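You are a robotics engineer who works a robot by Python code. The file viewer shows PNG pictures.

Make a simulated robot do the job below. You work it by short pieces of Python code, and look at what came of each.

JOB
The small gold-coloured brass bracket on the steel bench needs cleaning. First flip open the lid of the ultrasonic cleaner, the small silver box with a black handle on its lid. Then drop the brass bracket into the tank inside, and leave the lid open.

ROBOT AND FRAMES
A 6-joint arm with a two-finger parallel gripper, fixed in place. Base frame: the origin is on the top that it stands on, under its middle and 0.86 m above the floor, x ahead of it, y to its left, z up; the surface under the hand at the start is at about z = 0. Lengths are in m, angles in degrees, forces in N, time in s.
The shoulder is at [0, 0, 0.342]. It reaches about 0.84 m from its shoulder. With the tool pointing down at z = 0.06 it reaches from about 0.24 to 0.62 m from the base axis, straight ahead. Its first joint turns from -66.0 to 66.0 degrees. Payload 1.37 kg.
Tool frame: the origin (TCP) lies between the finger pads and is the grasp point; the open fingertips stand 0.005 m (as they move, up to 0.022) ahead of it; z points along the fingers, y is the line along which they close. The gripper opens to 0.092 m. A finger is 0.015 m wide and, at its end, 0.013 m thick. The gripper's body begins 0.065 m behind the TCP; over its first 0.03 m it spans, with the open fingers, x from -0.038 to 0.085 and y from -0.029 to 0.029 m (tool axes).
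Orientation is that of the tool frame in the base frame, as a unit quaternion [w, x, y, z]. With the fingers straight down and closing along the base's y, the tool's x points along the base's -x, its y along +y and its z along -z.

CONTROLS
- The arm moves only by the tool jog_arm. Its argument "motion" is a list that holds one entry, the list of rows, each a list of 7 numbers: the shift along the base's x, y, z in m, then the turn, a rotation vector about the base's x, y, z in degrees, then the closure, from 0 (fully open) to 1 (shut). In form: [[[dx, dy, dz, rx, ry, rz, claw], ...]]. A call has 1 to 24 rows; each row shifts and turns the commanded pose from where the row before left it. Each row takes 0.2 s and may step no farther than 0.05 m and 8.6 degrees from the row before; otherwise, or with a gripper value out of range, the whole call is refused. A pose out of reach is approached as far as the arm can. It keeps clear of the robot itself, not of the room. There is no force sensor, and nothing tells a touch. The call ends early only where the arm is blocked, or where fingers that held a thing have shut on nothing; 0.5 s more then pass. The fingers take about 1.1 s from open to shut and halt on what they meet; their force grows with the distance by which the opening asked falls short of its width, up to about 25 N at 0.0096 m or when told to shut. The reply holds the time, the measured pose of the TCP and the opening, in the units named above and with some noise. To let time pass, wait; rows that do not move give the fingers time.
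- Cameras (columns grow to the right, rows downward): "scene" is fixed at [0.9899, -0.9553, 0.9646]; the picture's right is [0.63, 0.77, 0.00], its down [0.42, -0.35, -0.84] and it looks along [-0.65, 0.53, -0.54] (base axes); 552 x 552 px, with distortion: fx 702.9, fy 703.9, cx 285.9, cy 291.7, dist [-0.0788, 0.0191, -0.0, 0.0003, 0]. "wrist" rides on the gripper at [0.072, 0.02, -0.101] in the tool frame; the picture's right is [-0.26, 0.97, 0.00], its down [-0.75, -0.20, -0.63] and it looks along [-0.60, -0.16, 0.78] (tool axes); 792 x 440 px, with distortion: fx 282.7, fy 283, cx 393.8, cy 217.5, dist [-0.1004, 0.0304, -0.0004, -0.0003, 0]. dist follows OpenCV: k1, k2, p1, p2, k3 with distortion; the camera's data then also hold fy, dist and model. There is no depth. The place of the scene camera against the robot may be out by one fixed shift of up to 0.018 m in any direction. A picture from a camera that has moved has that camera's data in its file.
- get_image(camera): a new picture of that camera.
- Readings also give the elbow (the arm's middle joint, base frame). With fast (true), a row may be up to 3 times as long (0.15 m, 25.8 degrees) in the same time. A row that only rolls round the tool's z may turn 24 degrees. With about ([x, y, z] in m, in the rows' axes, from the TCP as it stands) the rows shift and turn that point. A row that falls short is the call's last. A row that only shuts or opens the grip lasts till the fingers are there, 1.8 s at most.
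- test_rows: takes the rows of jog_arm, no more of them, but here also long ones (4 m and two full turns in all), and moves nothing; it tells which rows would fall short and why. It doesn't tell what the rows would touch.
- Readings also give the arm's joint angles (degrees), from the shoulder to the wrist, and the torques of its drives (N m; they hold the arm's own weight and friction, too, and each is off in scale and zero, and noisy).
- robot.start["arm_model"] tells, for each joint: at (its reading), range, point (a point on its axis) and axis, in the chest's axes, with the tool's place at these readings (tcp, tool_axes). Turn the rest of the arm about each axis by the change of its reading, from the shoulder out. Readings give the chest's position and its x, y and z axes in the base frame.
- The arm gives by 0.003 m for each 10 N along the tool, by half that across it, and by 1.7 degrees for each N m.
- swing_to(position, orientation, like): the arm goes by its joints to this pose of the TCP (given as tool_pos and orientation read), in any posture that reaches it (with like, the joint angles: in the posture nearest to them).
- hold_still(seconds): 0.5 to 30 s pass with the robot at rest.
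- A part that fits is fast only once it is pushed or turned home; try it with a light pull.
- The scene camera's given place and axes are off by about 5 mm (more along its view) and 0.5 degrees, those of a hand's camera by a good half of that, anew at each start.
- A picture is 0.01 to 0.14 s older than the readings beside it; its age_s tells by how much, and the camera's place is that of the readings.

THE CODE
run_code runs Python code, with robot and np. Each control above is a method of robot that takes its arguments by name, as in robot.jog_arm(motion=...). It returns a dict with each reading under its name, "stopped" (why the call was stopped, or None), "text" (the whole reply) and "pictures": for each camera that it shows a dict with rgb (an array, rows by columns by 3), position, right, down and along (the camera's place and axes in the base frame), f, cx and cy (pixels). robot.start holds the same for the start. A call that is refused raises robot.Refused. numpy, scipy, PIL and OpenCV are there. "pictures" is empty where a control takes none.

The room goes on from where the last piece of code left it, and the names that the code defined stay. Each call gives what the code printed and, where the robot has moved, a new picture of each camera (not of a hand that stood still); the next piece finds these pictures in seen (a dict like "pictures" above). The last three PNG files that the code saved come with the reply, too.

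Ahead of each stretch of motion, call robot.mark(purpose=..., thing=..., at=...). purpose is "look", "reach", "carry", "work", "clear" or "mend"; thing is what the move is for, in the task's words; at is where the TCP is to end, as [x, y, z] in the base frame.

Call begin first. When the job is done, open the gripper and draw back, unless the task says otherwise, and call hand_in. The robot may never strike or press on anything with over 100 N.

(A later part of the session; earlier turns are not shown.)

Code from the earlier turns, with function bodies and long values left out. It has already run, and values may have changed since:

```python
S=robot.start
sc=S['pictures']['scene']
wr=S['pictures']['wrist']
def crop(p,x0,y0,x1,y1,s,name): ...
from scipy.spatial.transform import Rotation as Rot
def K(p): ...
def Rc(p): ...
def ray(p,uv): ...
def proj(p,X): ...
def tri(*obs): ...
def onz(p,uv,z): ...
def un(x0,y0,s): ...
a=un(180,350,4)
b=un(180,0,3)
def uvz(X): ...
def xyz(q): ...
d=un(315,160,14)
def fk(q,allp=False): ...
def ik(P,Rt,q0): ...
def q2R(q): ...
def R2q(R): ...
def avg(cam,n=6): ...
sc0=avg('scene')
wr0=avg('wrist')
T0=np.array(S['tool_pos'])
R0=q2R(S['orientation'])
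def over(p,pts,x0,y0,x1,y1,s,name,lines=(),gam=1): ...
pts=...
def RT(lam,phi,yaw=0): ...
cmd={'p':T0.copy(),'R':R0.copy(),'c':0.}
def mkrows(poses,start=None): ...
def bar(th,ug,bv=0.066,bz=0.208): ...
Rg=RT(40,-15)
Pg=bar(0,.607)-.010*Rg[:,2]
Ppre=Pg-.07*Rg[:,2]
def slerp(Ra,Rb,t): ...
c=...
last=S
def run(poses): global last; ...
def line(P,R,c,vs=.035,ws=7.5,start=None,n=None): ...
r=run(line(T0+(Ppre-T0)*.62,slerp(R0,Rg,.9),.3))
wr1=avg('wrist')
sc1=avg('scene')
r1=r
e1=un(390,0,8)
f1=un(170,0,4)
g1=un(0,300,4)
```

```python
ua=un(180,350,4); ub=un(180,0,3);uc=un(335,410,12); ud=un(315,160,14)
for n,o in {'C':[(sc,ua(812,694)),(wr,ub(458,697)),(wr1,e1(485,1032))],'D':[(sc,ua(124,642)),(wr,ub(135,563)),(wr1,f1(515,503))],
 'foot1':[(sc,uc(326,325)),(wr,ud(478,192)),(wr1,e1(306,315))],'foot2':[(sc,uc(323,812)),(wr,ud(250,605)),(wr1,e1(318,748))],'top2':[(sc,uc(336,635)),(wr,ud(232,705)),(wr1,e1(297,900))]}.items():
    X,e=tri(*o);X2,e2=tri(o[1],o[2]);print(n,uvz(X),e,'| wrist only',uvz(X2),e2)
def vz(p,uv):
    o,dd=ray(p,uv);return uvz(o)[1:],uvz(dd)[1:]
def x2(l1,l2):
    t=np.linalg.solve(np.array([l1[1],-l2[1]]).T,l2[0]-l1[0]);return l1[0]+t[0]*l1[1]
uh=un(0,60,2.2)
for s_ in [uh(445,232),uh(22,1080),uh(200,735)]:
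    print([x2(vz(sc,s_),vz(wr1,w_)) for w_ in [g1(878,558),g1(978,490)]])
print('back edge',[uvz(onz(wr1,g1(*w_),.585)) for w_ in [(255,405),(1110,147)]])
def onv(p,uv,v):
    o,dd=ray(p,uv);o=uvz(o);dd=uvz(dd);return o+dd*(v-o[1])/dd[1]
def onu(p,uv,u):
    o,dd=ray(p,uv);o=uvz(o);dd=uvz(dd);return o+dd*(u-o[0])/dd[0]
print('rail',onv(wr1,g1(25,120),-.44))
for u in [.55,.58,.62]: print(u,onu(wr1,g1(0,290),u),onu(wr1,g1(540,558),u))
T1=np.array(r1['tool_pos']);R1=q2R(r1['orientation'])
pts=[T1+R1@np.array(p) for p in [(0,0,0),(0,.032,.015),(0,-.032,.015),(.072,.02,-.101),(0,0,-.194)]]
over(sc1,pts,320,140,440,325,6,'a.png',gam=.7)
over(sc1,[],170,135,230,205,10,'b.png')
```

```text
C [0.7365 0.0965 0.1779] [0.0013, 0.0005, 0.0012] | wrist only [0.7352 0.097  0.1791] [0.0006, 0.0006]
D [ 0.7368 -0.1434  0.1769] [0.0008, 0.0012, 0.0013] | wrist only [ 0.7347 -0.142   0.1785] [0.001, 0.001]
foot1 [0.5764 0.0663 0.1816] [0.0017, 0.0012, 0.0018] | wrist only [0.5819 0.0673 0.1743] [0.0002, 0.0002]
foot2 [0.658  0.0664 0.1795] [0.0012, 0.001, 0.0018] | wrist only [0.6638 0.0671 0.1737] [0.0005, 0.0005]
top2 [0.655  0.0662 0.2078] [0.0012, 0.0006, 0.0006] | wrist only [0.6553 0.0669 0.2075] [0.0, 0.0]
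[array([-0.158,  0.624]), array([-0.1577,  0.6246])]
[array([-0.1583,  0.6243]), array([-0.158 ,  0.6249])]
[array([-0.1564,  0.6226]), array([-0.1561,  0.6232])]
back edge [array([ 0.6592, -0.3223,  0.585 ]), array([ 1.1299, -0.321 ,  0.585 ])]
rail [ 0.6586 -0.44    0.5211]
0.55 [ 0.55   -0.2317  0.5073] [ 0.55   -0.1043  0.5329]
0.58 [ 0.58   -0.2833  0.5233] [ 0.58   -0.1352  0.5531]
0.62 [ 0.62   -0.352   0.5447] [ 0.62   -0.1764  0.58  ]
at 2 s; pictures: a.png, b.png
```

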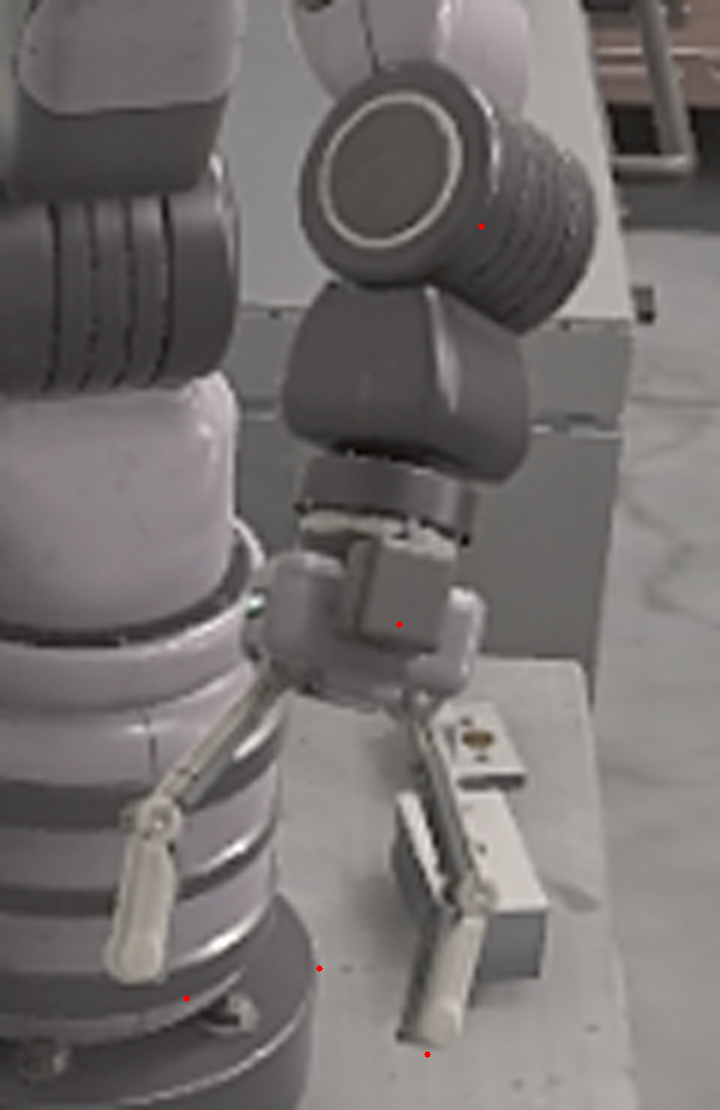

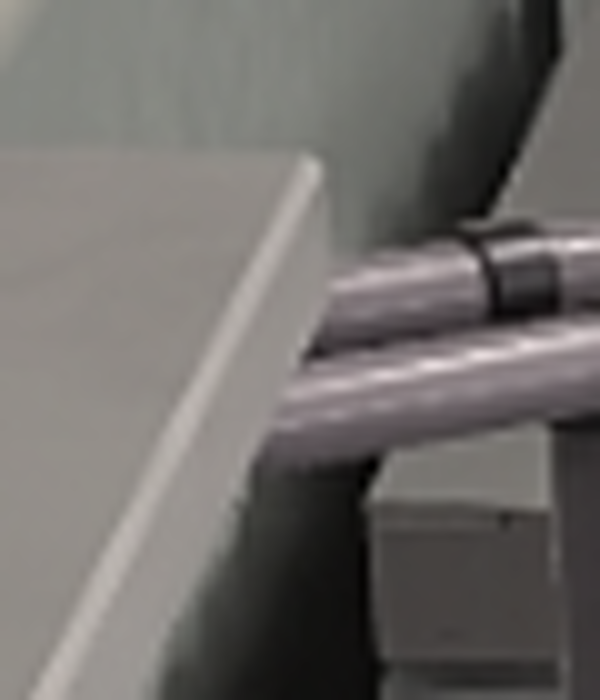

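```python
def toolcam(p,r):
    T=np.array(r['tool_pos']);R=q2R(r['orientation']);q=dict(p)
    q['position']=R.T@(p['position']-T)
    for k in ['right','down','along']: q[k]=R.T@p[k]
    return q
tc=toolcam(wr1,r1);print({k:tc[k] for k in ['position','right','down','along']})
def padlines(w,zt,L=.03):
    ls=[]
    for s in (1,-1):
        cs=[np.array([x,s*w/2,z]) for x,z in [(.0075,zt),(-.0075,zt),(-.0075,zt-L),(.0075,zt-L)]]
        ls+=[(cs[i],cs[(i+1)%4]) for i in range(4)]
    return ls
over(tc,[],240,130,560,300,4,'a.png',lines=padlines(.0643,.0145),gam=.7)
tc0=toolcam(wr0,S)
over(tc0,[],210,130,590,310,3.5,'b.png',lines=padlines(.092,.005),gam=.7)
```

```text
{'position': array([ 0.074 ,  0.0185, -0.1004]), 'right': array([-0.2614,  0.9652, -0.0015]), 'down': array([-0.752 , -0.2046, -0.6267]), 'along': array([-0.6052, -0.1626,  0.7792])}
at 2 s; pictures: a.png, b.png
```

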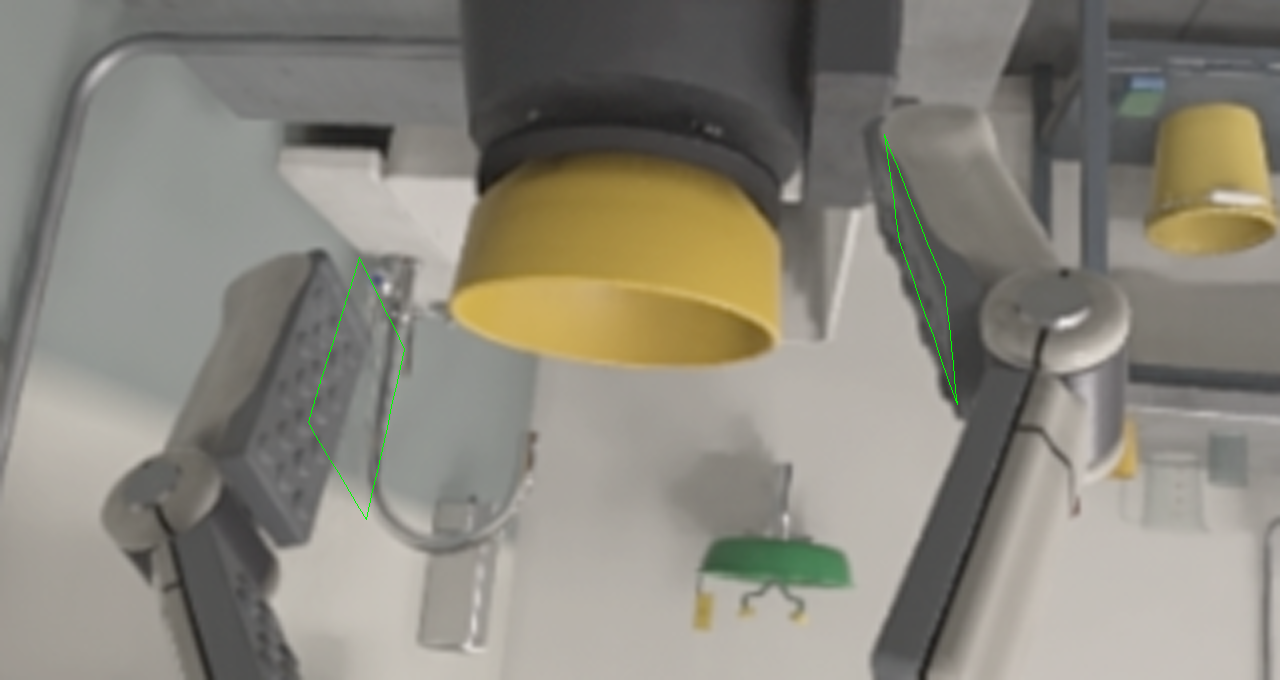

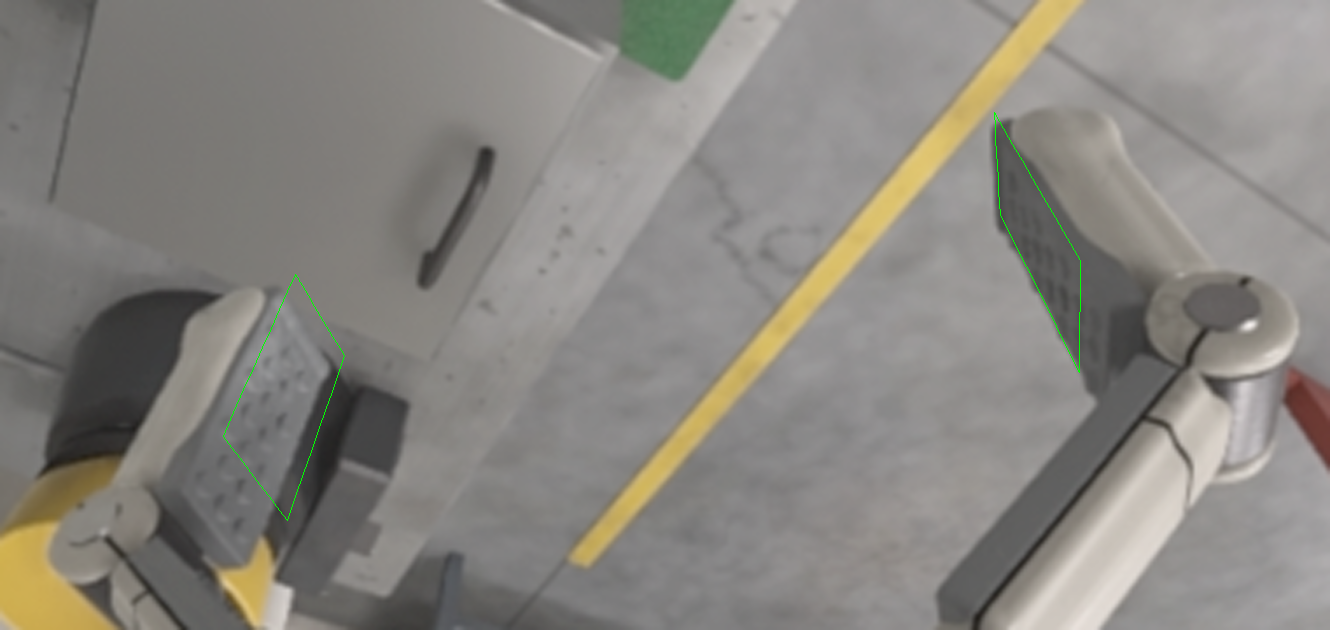

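```python
Rg=RT(30,-15);UG=.621
Pg=xyz([UG,.0675,.2085])-.008*Rg[:,2]
robot.mark(purpose='reach',thing='black handle on the lid of the ultrasonic cleaner',at=list(map(float,Pg)))
r2=run(line(Pg-.045*Rg[:,2],Rg,.58,vs=.03))
wr2=avg('wrist');sc2=avg('scene')
hl=[(xyz([.579,.0675,.2085]),xyz([.657,.0675,.2085])),(xyz([.579,.0675,.2085]),xyz([.579,.0675,.178])),(xyz([.657,.0675,.2085]),xyz([.657,.0675,.178])),(xyz([.54,.0965,.178]),xyz([.736,.0965,.178]))]
over(wr2,[],300,40,520,300,4,'a.png',lines=hl,gam=.7)
pts=[cmd['p']+Rg@np.array(p) for p in [(0,0,0),(0,.0193,.02),(0,-.0193,.02),(0,0,-.194)]]
over(sc2,pts,310,350,420,500,7,'b.png',lines=hl,gam=.7)
```

```text
uvz [0.5963 0.0771 0.2544] err [ 0.0018 -0.0022  0.0016] [-0.02 -0.2  -0.2 ] w 0.0389 
q [31.3, 45.5, 0.0, 83.9, -42.4, 30.0, 43.3] tau [-0.08, -13.82, 0.4, -4.81, -0.08, 0.01, -0.02] t 3.7
at 4 s; pictures: scene, wrist, a.png, b.png
```

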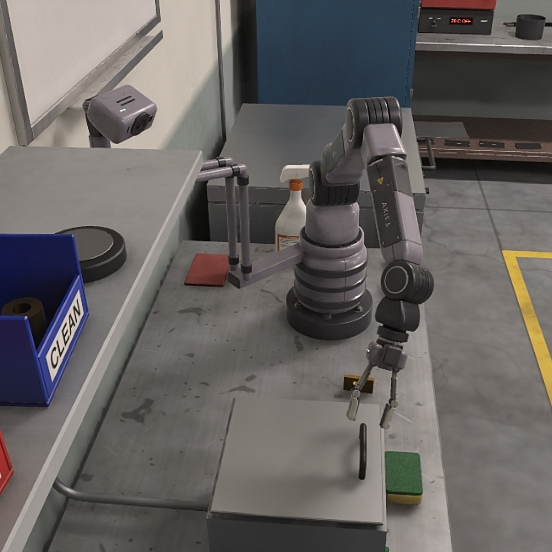

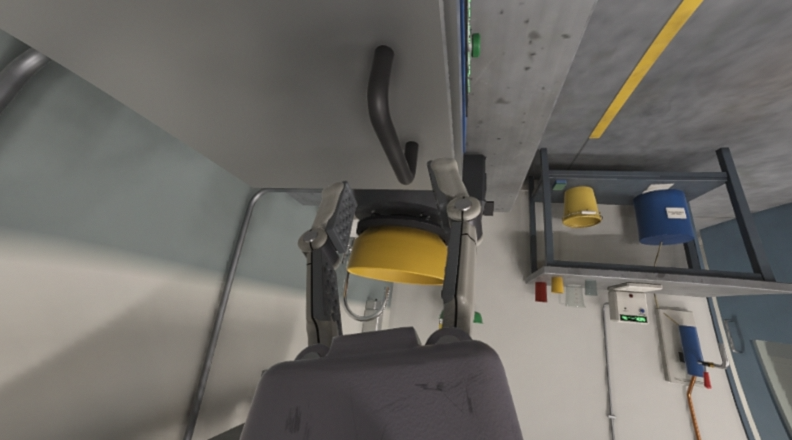

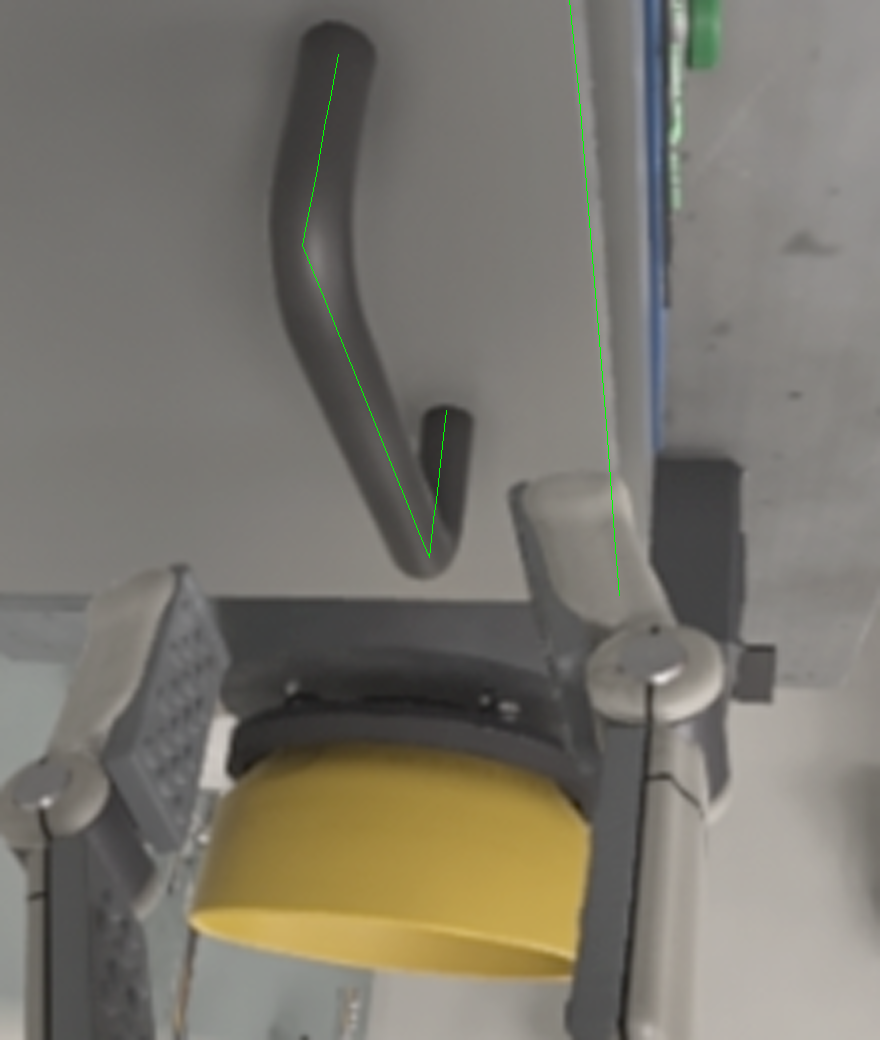

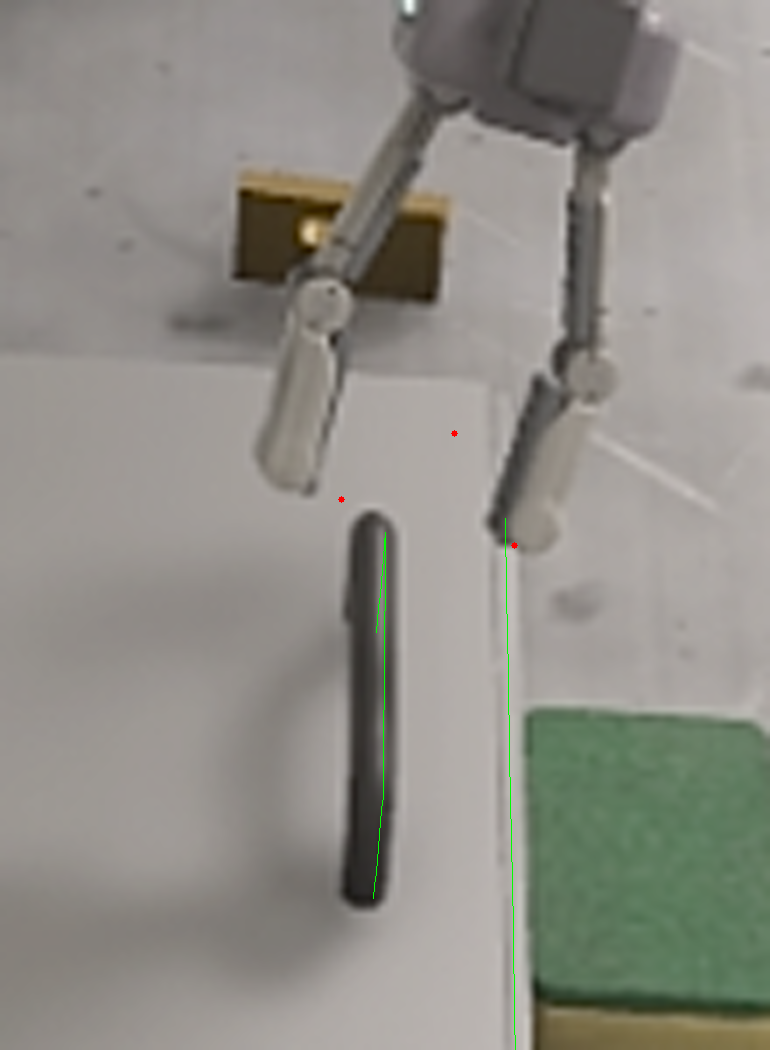

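```python
BV,BZ=.068,.208
Pg=xyz([UG,BV,BZ])-.008*Rg[:,2]
robot.mark(purpose='reach',thing='black handle on the lid of the ultrasonic cleaner',at=list(map(float,Pg)))
ps=line(Pg,Rg,.66,n=3)+[(Pg,Rg,.97)]
r3=run(ps)
wr3=avg('wrist');sc3=avg('scene')
over(wr3,[],300,90,520,330,4,'a.png',lines=hl,gam=.7)
over(sc3,[],310,370,420,520,7,'b.png',gam=.7)
over(sc0,[],195,480,255,545,14,'c.png',gam=.7)
```

```text
uvz [0.616  0.0709 0.2149] err [-0.001   0.0011  0.0002] [ 0.04 -0.16 -0.08] w 0.0097 
q [32.6, 51.8, 0.0, 79.3, -43.8, 28.0, 43.9] tau [1.65, -14.9, 0.34, -5.21, -0.36, 0.3, 0.02] t 5.4
at 5 s; pictures: scene, wrist, a.png, b.png, c.png
```

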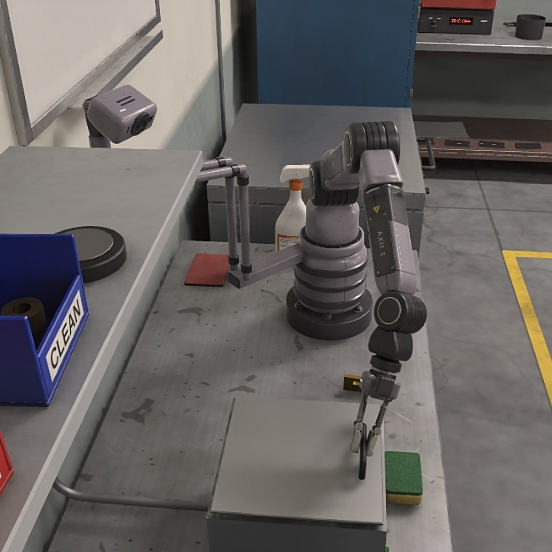

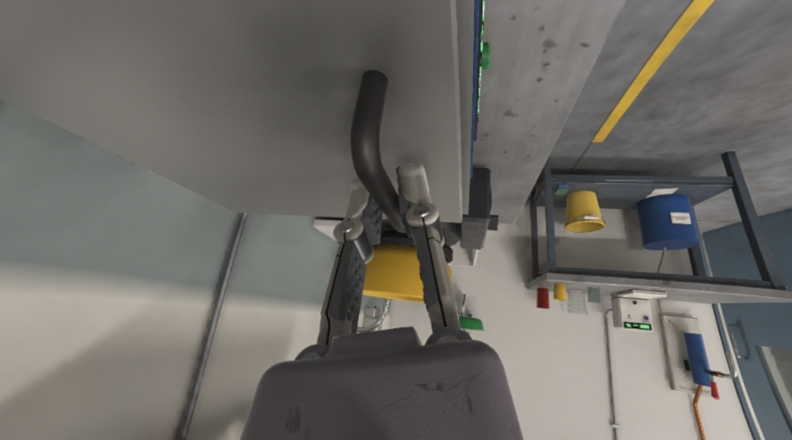

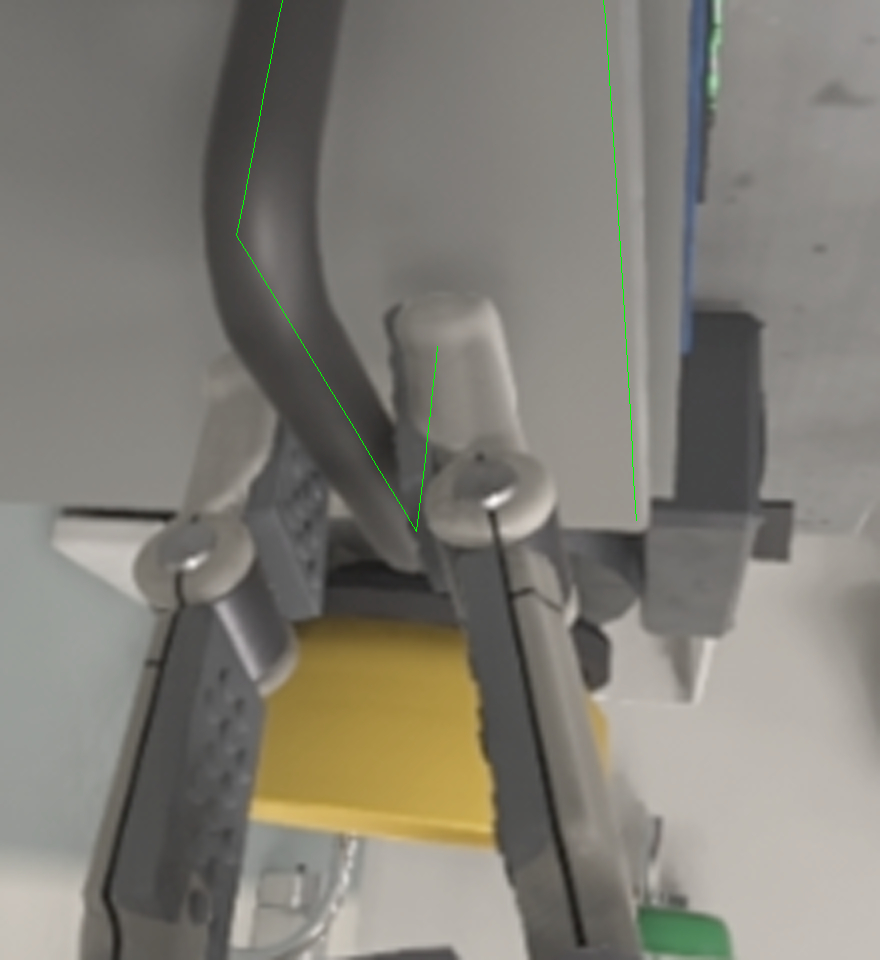

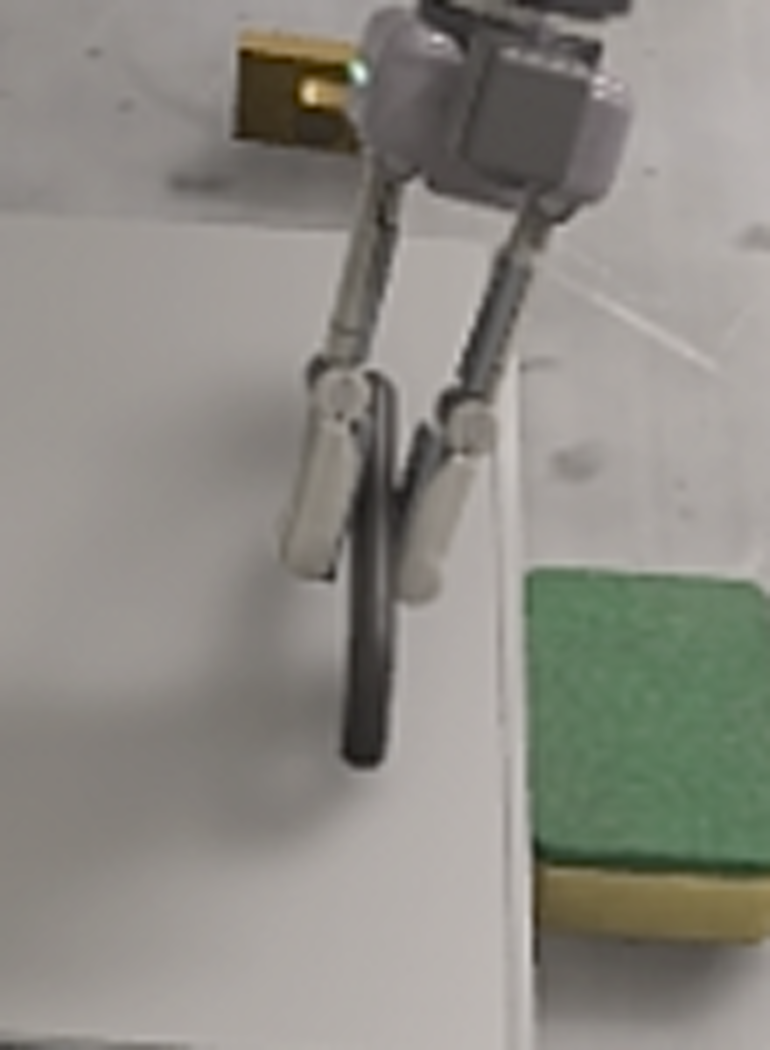

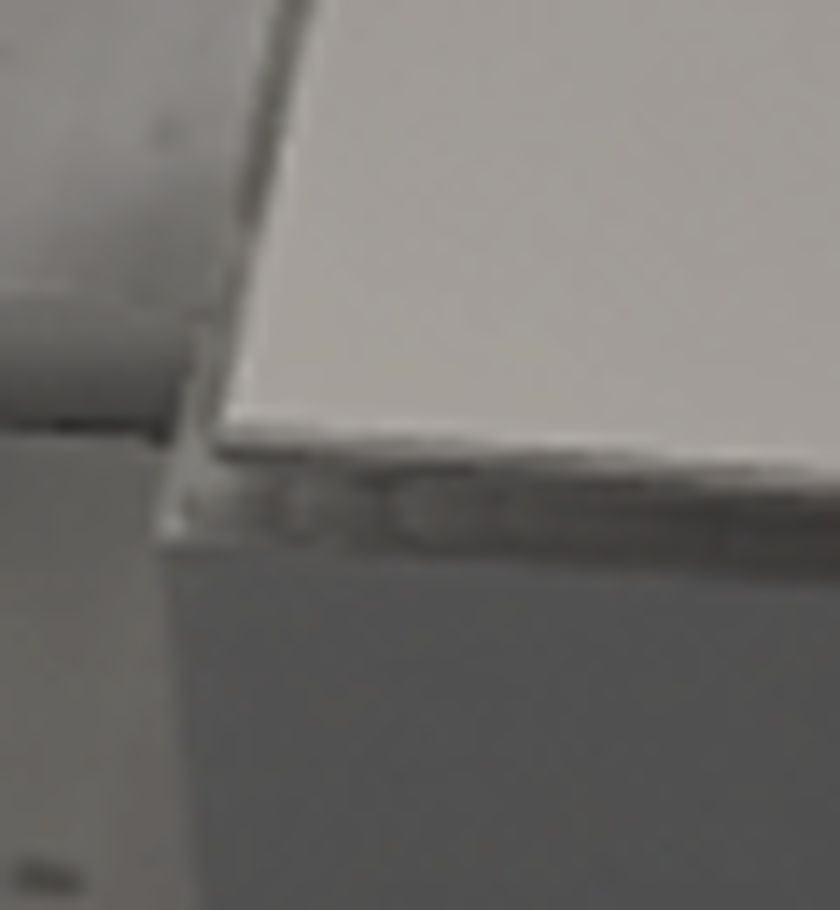

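```python
HV,HZ=-.142,.175
def phi_of(th): return -15+8*th/95
def lidpose(th,cl=.97):
    R=RT(30,phi_of(th));return (bar(th,UG,BV,BZ)-.008*R[:,2],R,cl)
def lidpt(th,u,v,z):
    return bar(th,u,v,z)
def lidlines(th,off=np.zeros(3)):
    cs=[lidpt(th,u,v,.178)+off for u,v in [(.497,-.142),(.497,.098),(.737,.098),(.737,-.142)]]
    hs=[lidpt(th,u,BV,z)+off for u,z in [(.579,.178),(.579,BZ),(.657,BZ),(.657,.178)]]
    return [(cs[i],cs[(i+1)%4]) for i in range(4)]+[(hs[i],hs[i+1]) for i in range(3)]
SO=xyz([0,-.002,0])
robot.mark(purpose='work',thing='lid of the ultrasonic cleaner',at=list(map(float,lidpose(95)[0])))
r4=run([lidpose(t) for t in [3,8,13,19,25,30]])
wr4=avg('wrist');sc4=avg('scene')
over(sc4,[],180,280,420,552,4,'a.png',lines=lidlines(30,SO),gam=.7)
over(sc4,[],195,480,255,545,14,'c.png',gam=.7)
over(wr4,[],300,90,520,330,4,'b.png',lines=lidlines(30)[4:],gam=.7)
```

```text
uvz [0.6177 0.032  0.3163] err [0.0007 0.0072 0.001 ] [ 0.22 -0.08  0.02] w 0.0097 
q [37.8, 42.0, 0.0, 76.4, -25.1, 34.9, 21.2] tau [4.15, -13.51, 0.51, -4.77, -1.27, 0.45, -0.01] t 7.1
at 7 s; pictures: scene, wrist, a.png, c.png, b.png
```

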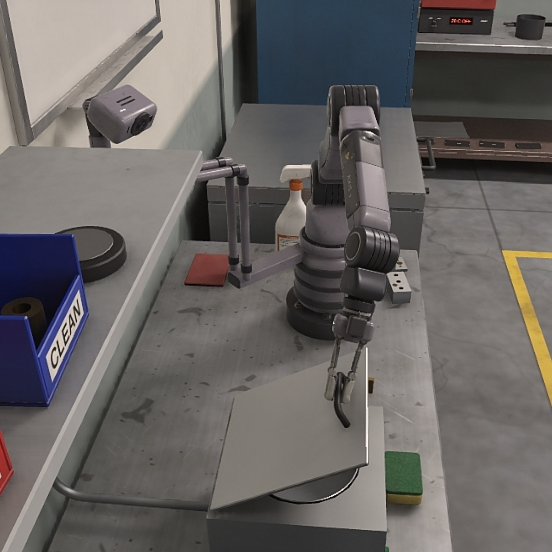

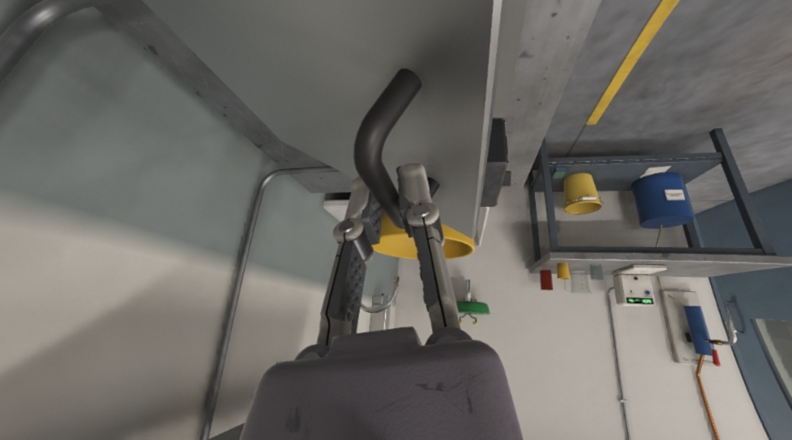

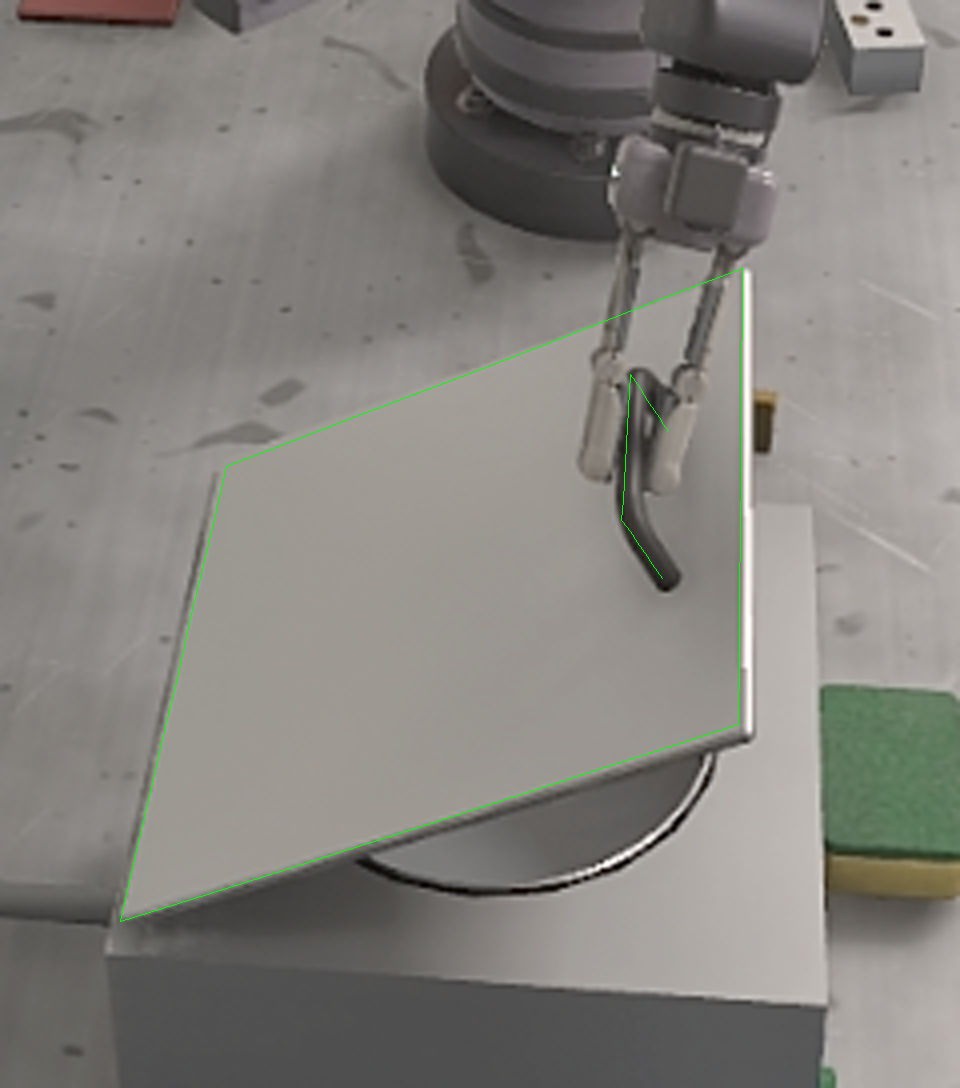

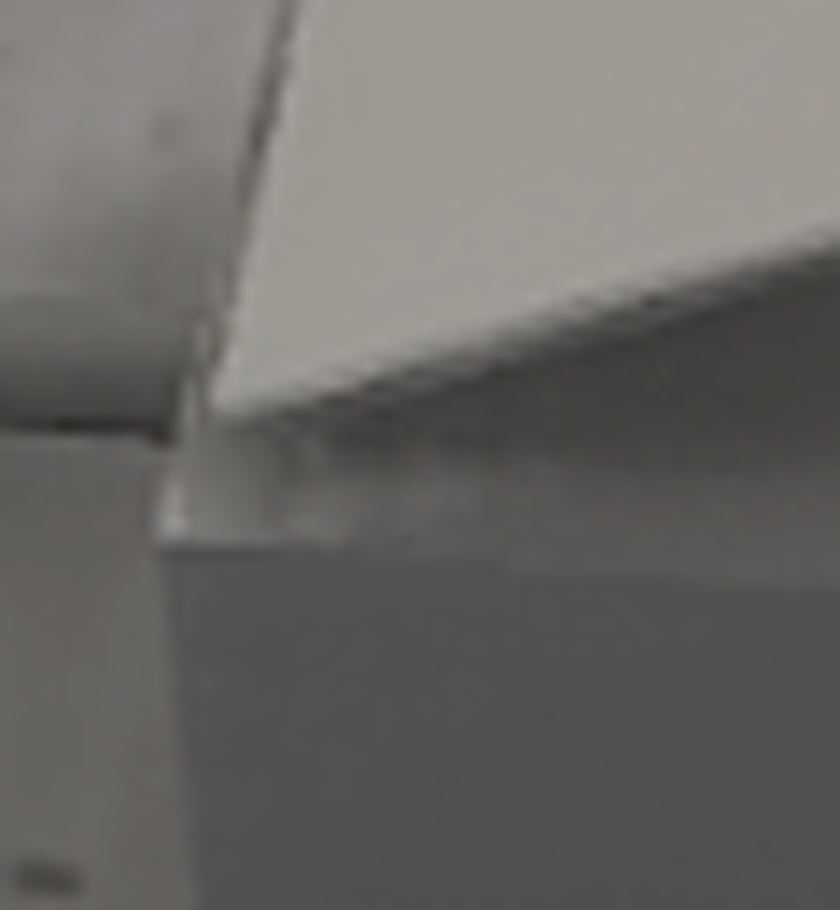

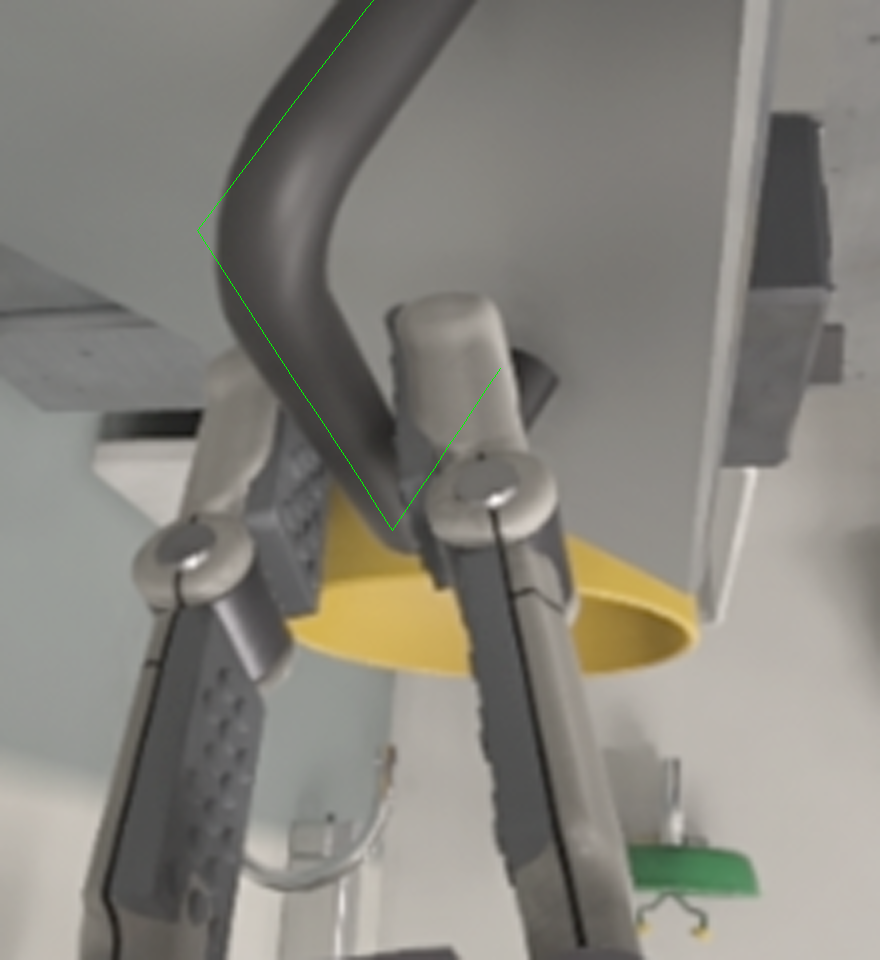

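```python
BV,HV,HZ=.0697,-.1415,.1765
robot.mark(purpose='work',thing='lid of the ultrasonic cleaner',at=list(map(float,lidpose(95)[0])))
r5=run([lidpose(t) for t in [35,41,47,53,59,65,70]])
wr5=avg('wrist');sc5=avg('scene')
def camerr(p): return uvz(p['position']-(cmd['p']+cmd['R']@np.array([.072,.02,-.101]))), uvz(Rot.from_matrix(Rc(p)@(cmd['R']@Rc(tc0)).T).as_rotvec(degrees=True))
print(camerr(wr5))
SO=xyz([0,-.003,0])
over(sc5,[],150,200,420,552,3,'a.png',lines=lidlines(70,SO),gam=.7)
over(sc5,[],215,250,330,400,7,'c.png',gam=.7)
over(wr5,[],300,90,560,330,4,'b.png',lines=lidlines(70)[4:],gam=.7)
```

```text
uvz [ 0.618  -0.0938  0.396 ] err [0.001  0.004  0.0034] [ 0.13 -0.64 -0.19] w 0.0097 
q [52.5, 37.8, 0.0, 67.6, -6.0, 43.1, -6.4] tau [2.53, -8.69, 0.25, -1.72, -0.77, 0.26, -0.06] t 8.9
(array([-0.001 ,  0.0014,  0.0016]), array([-0.085 , -0.5789, -0.2139]))
at 9 s; pictures: scene, wrist, a.png, c.png, b.png
```

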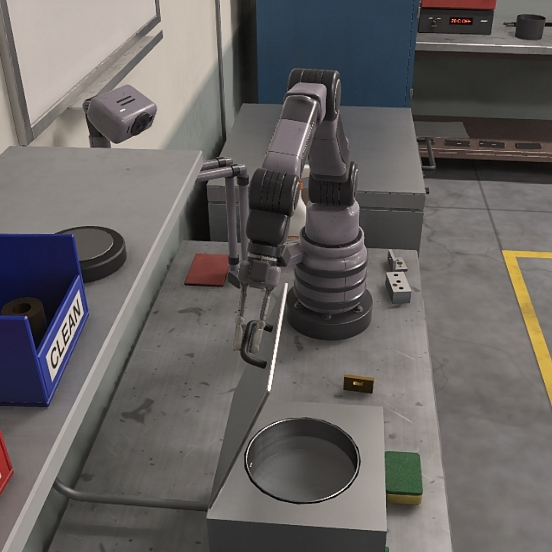

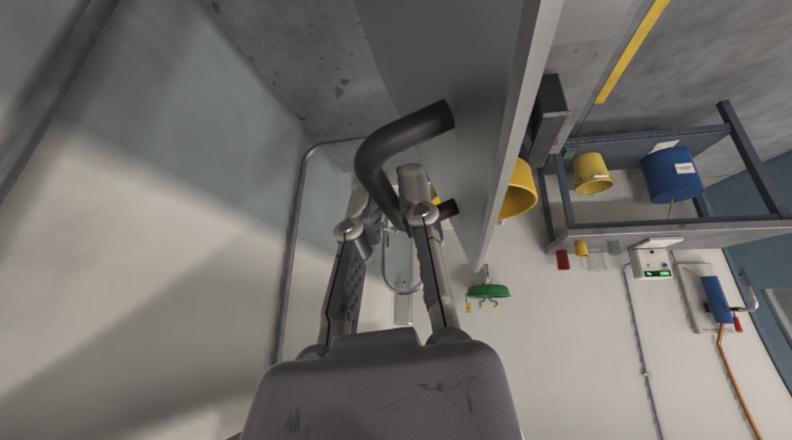

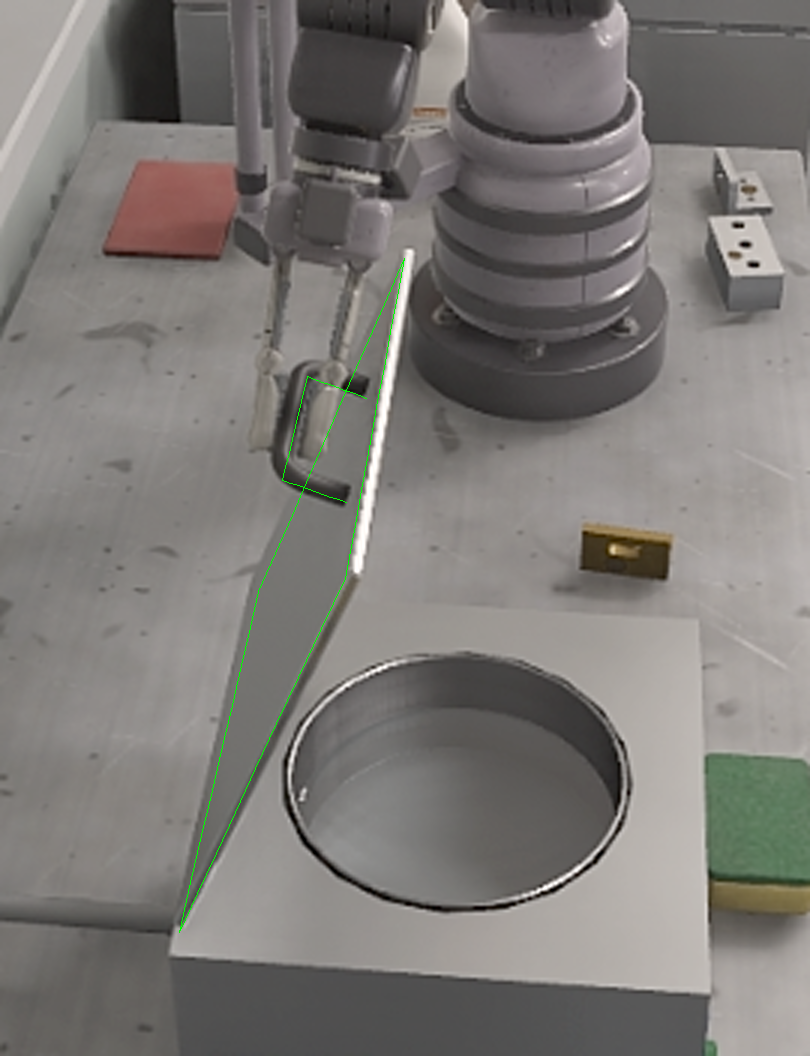

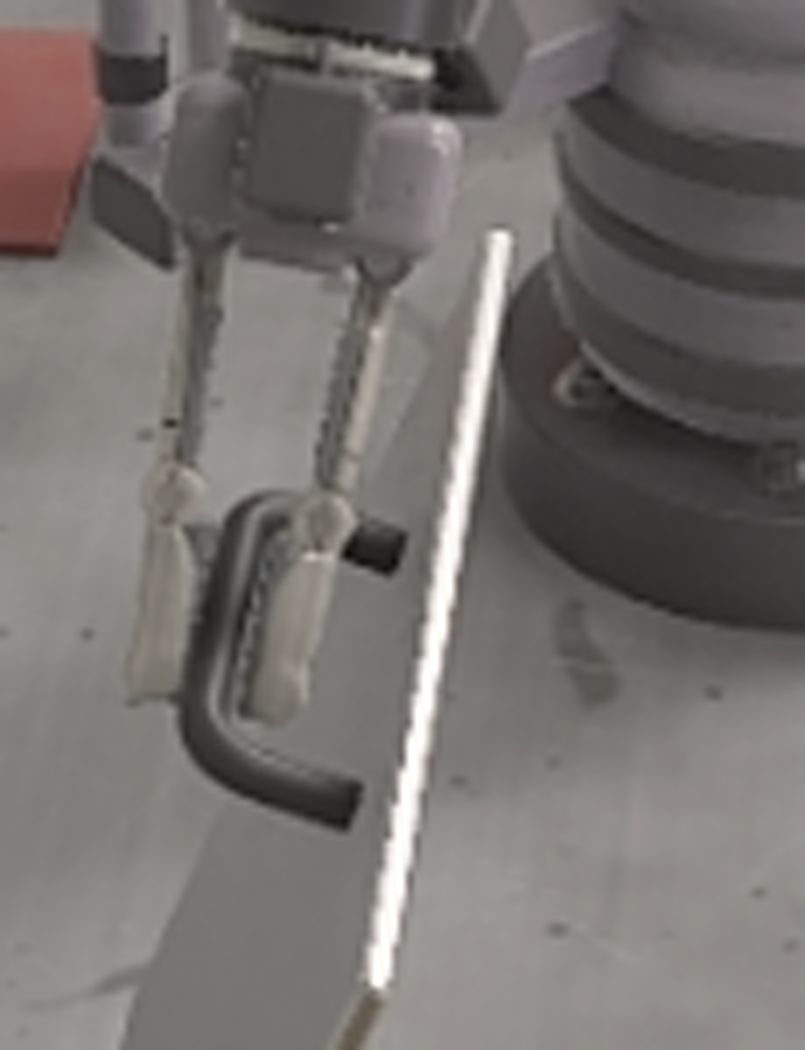

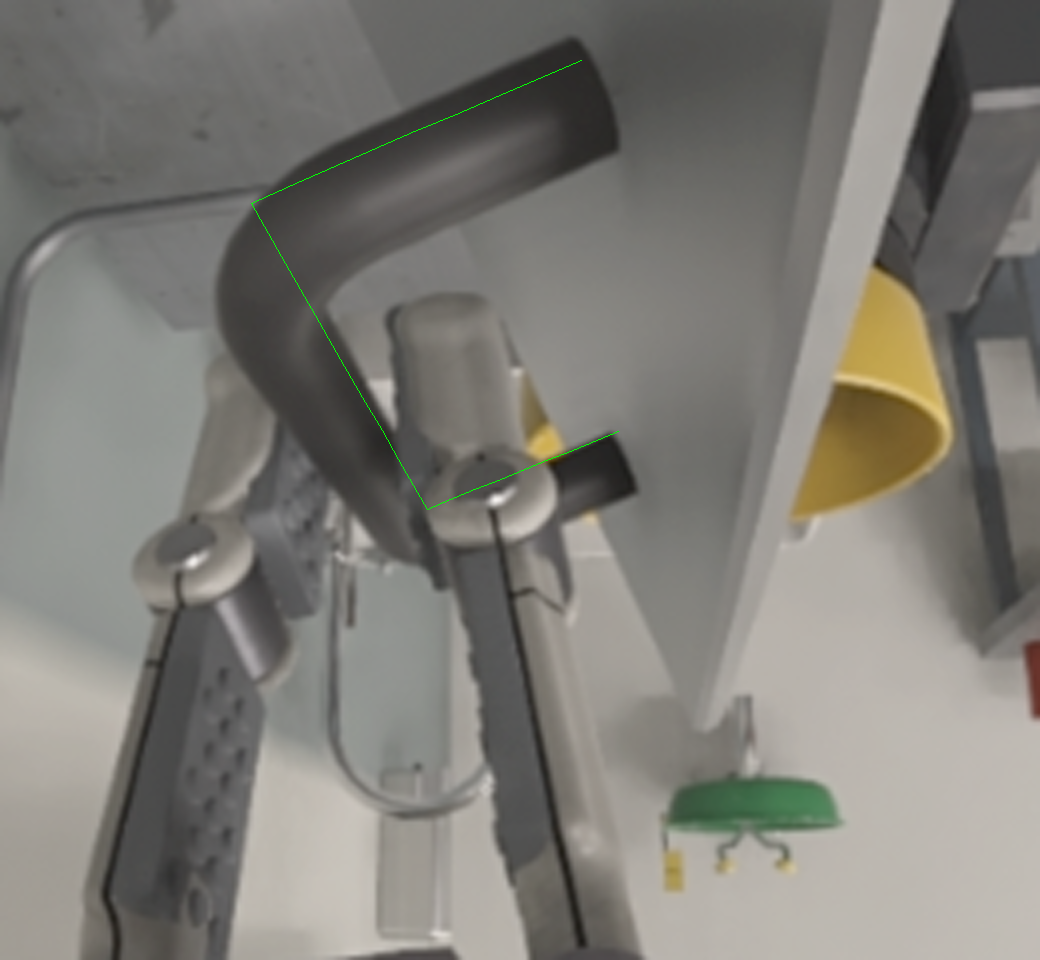

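```python
def lp2(th,cl=.97):
    P,R,c_=lidpose(th,cl);return (P+np.array([0,0,.003]),R,c_)
ps=[lp2(t) for t in [75,81,86,91,95]]
q=np.array(r5['joint angles'])
for P,R,c_ in ps:
    q,e=ik(P,R,q);print(uvz(P),q.round(1),'wrist',uvz(P-.194*R[:,2]))
t=robot.test_rows(motion=[mkrows(ps)])['text'];print(t)
if 'would fall short' not in t:
    robot.mark(purpose='work',thing='lid of the ultrasonic cleaner',at=list(map(float,ps[-1][0])))
    r6=run(ps)
    wr6=avg('wrist');sc6=avg('scene');print(camerr(wr6))
    over(sc6,[],130,130,420,552,2.5,'a.png',lines=lidlines(95,SO),gam=.7)
    over(sc6,[],140,250,255,400,7,'c.png',gam=.7)
    over(wr6,[],300,90,560,330,4,'b.png',lines=lidlines(95)[4:],gam=.7)
```

```text
[ 0.617  -0.1162  0.3985] [ 54.9  38.6   0.   65.4  -3.5  45.  -10.5] wrist [ 0.52   -0.0909  0.5646]
[ 0.617  -0.1386  0.3999] [ 57.4  39.4   0.   63.5  -1.   46.1 -14.2] wrist [ 0.52   -0.1147  0.5662]
[ 0.617  -0.1573  0.3992] [ 59.5  40.4   0.   61.8   1.   47.  -17.1] wrist [ 0.52   -0.1346  0.5657]
[ 0.617  -0.1758  0.397 ] [ 61.5  41.5   0.   60.    2.8  47.8 -19.8] wrist [ 0.52   -0.1543  0.5636]
[ 0.617  -0.1904  0.394 ] [ 63.1  42.6   0.   58.6   4.2  48.4 -21.9] wrist [ 0.52   -0.17    0.5608]
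every row is in reach
uvz [ 0.6177 -0.1899  0.3967] err [0.0007 0.0006 0.0027] [-0.19  0.3  -0.13] w 0.0097 
q [62.9, 42.7, 0.0, 57.9, 3.7, 49.0, -21.4] tau [1.29, -12.05, 0.41, -6.19, -0.28, -0.6, -0.15] t 10.4
(array([0.0009, 0.0003, 0.0012]), array([-0.1781,  0.3268, -0.0986]))
at 10 s; pictures: scene, wrist, a.png, c.png, b.png
```

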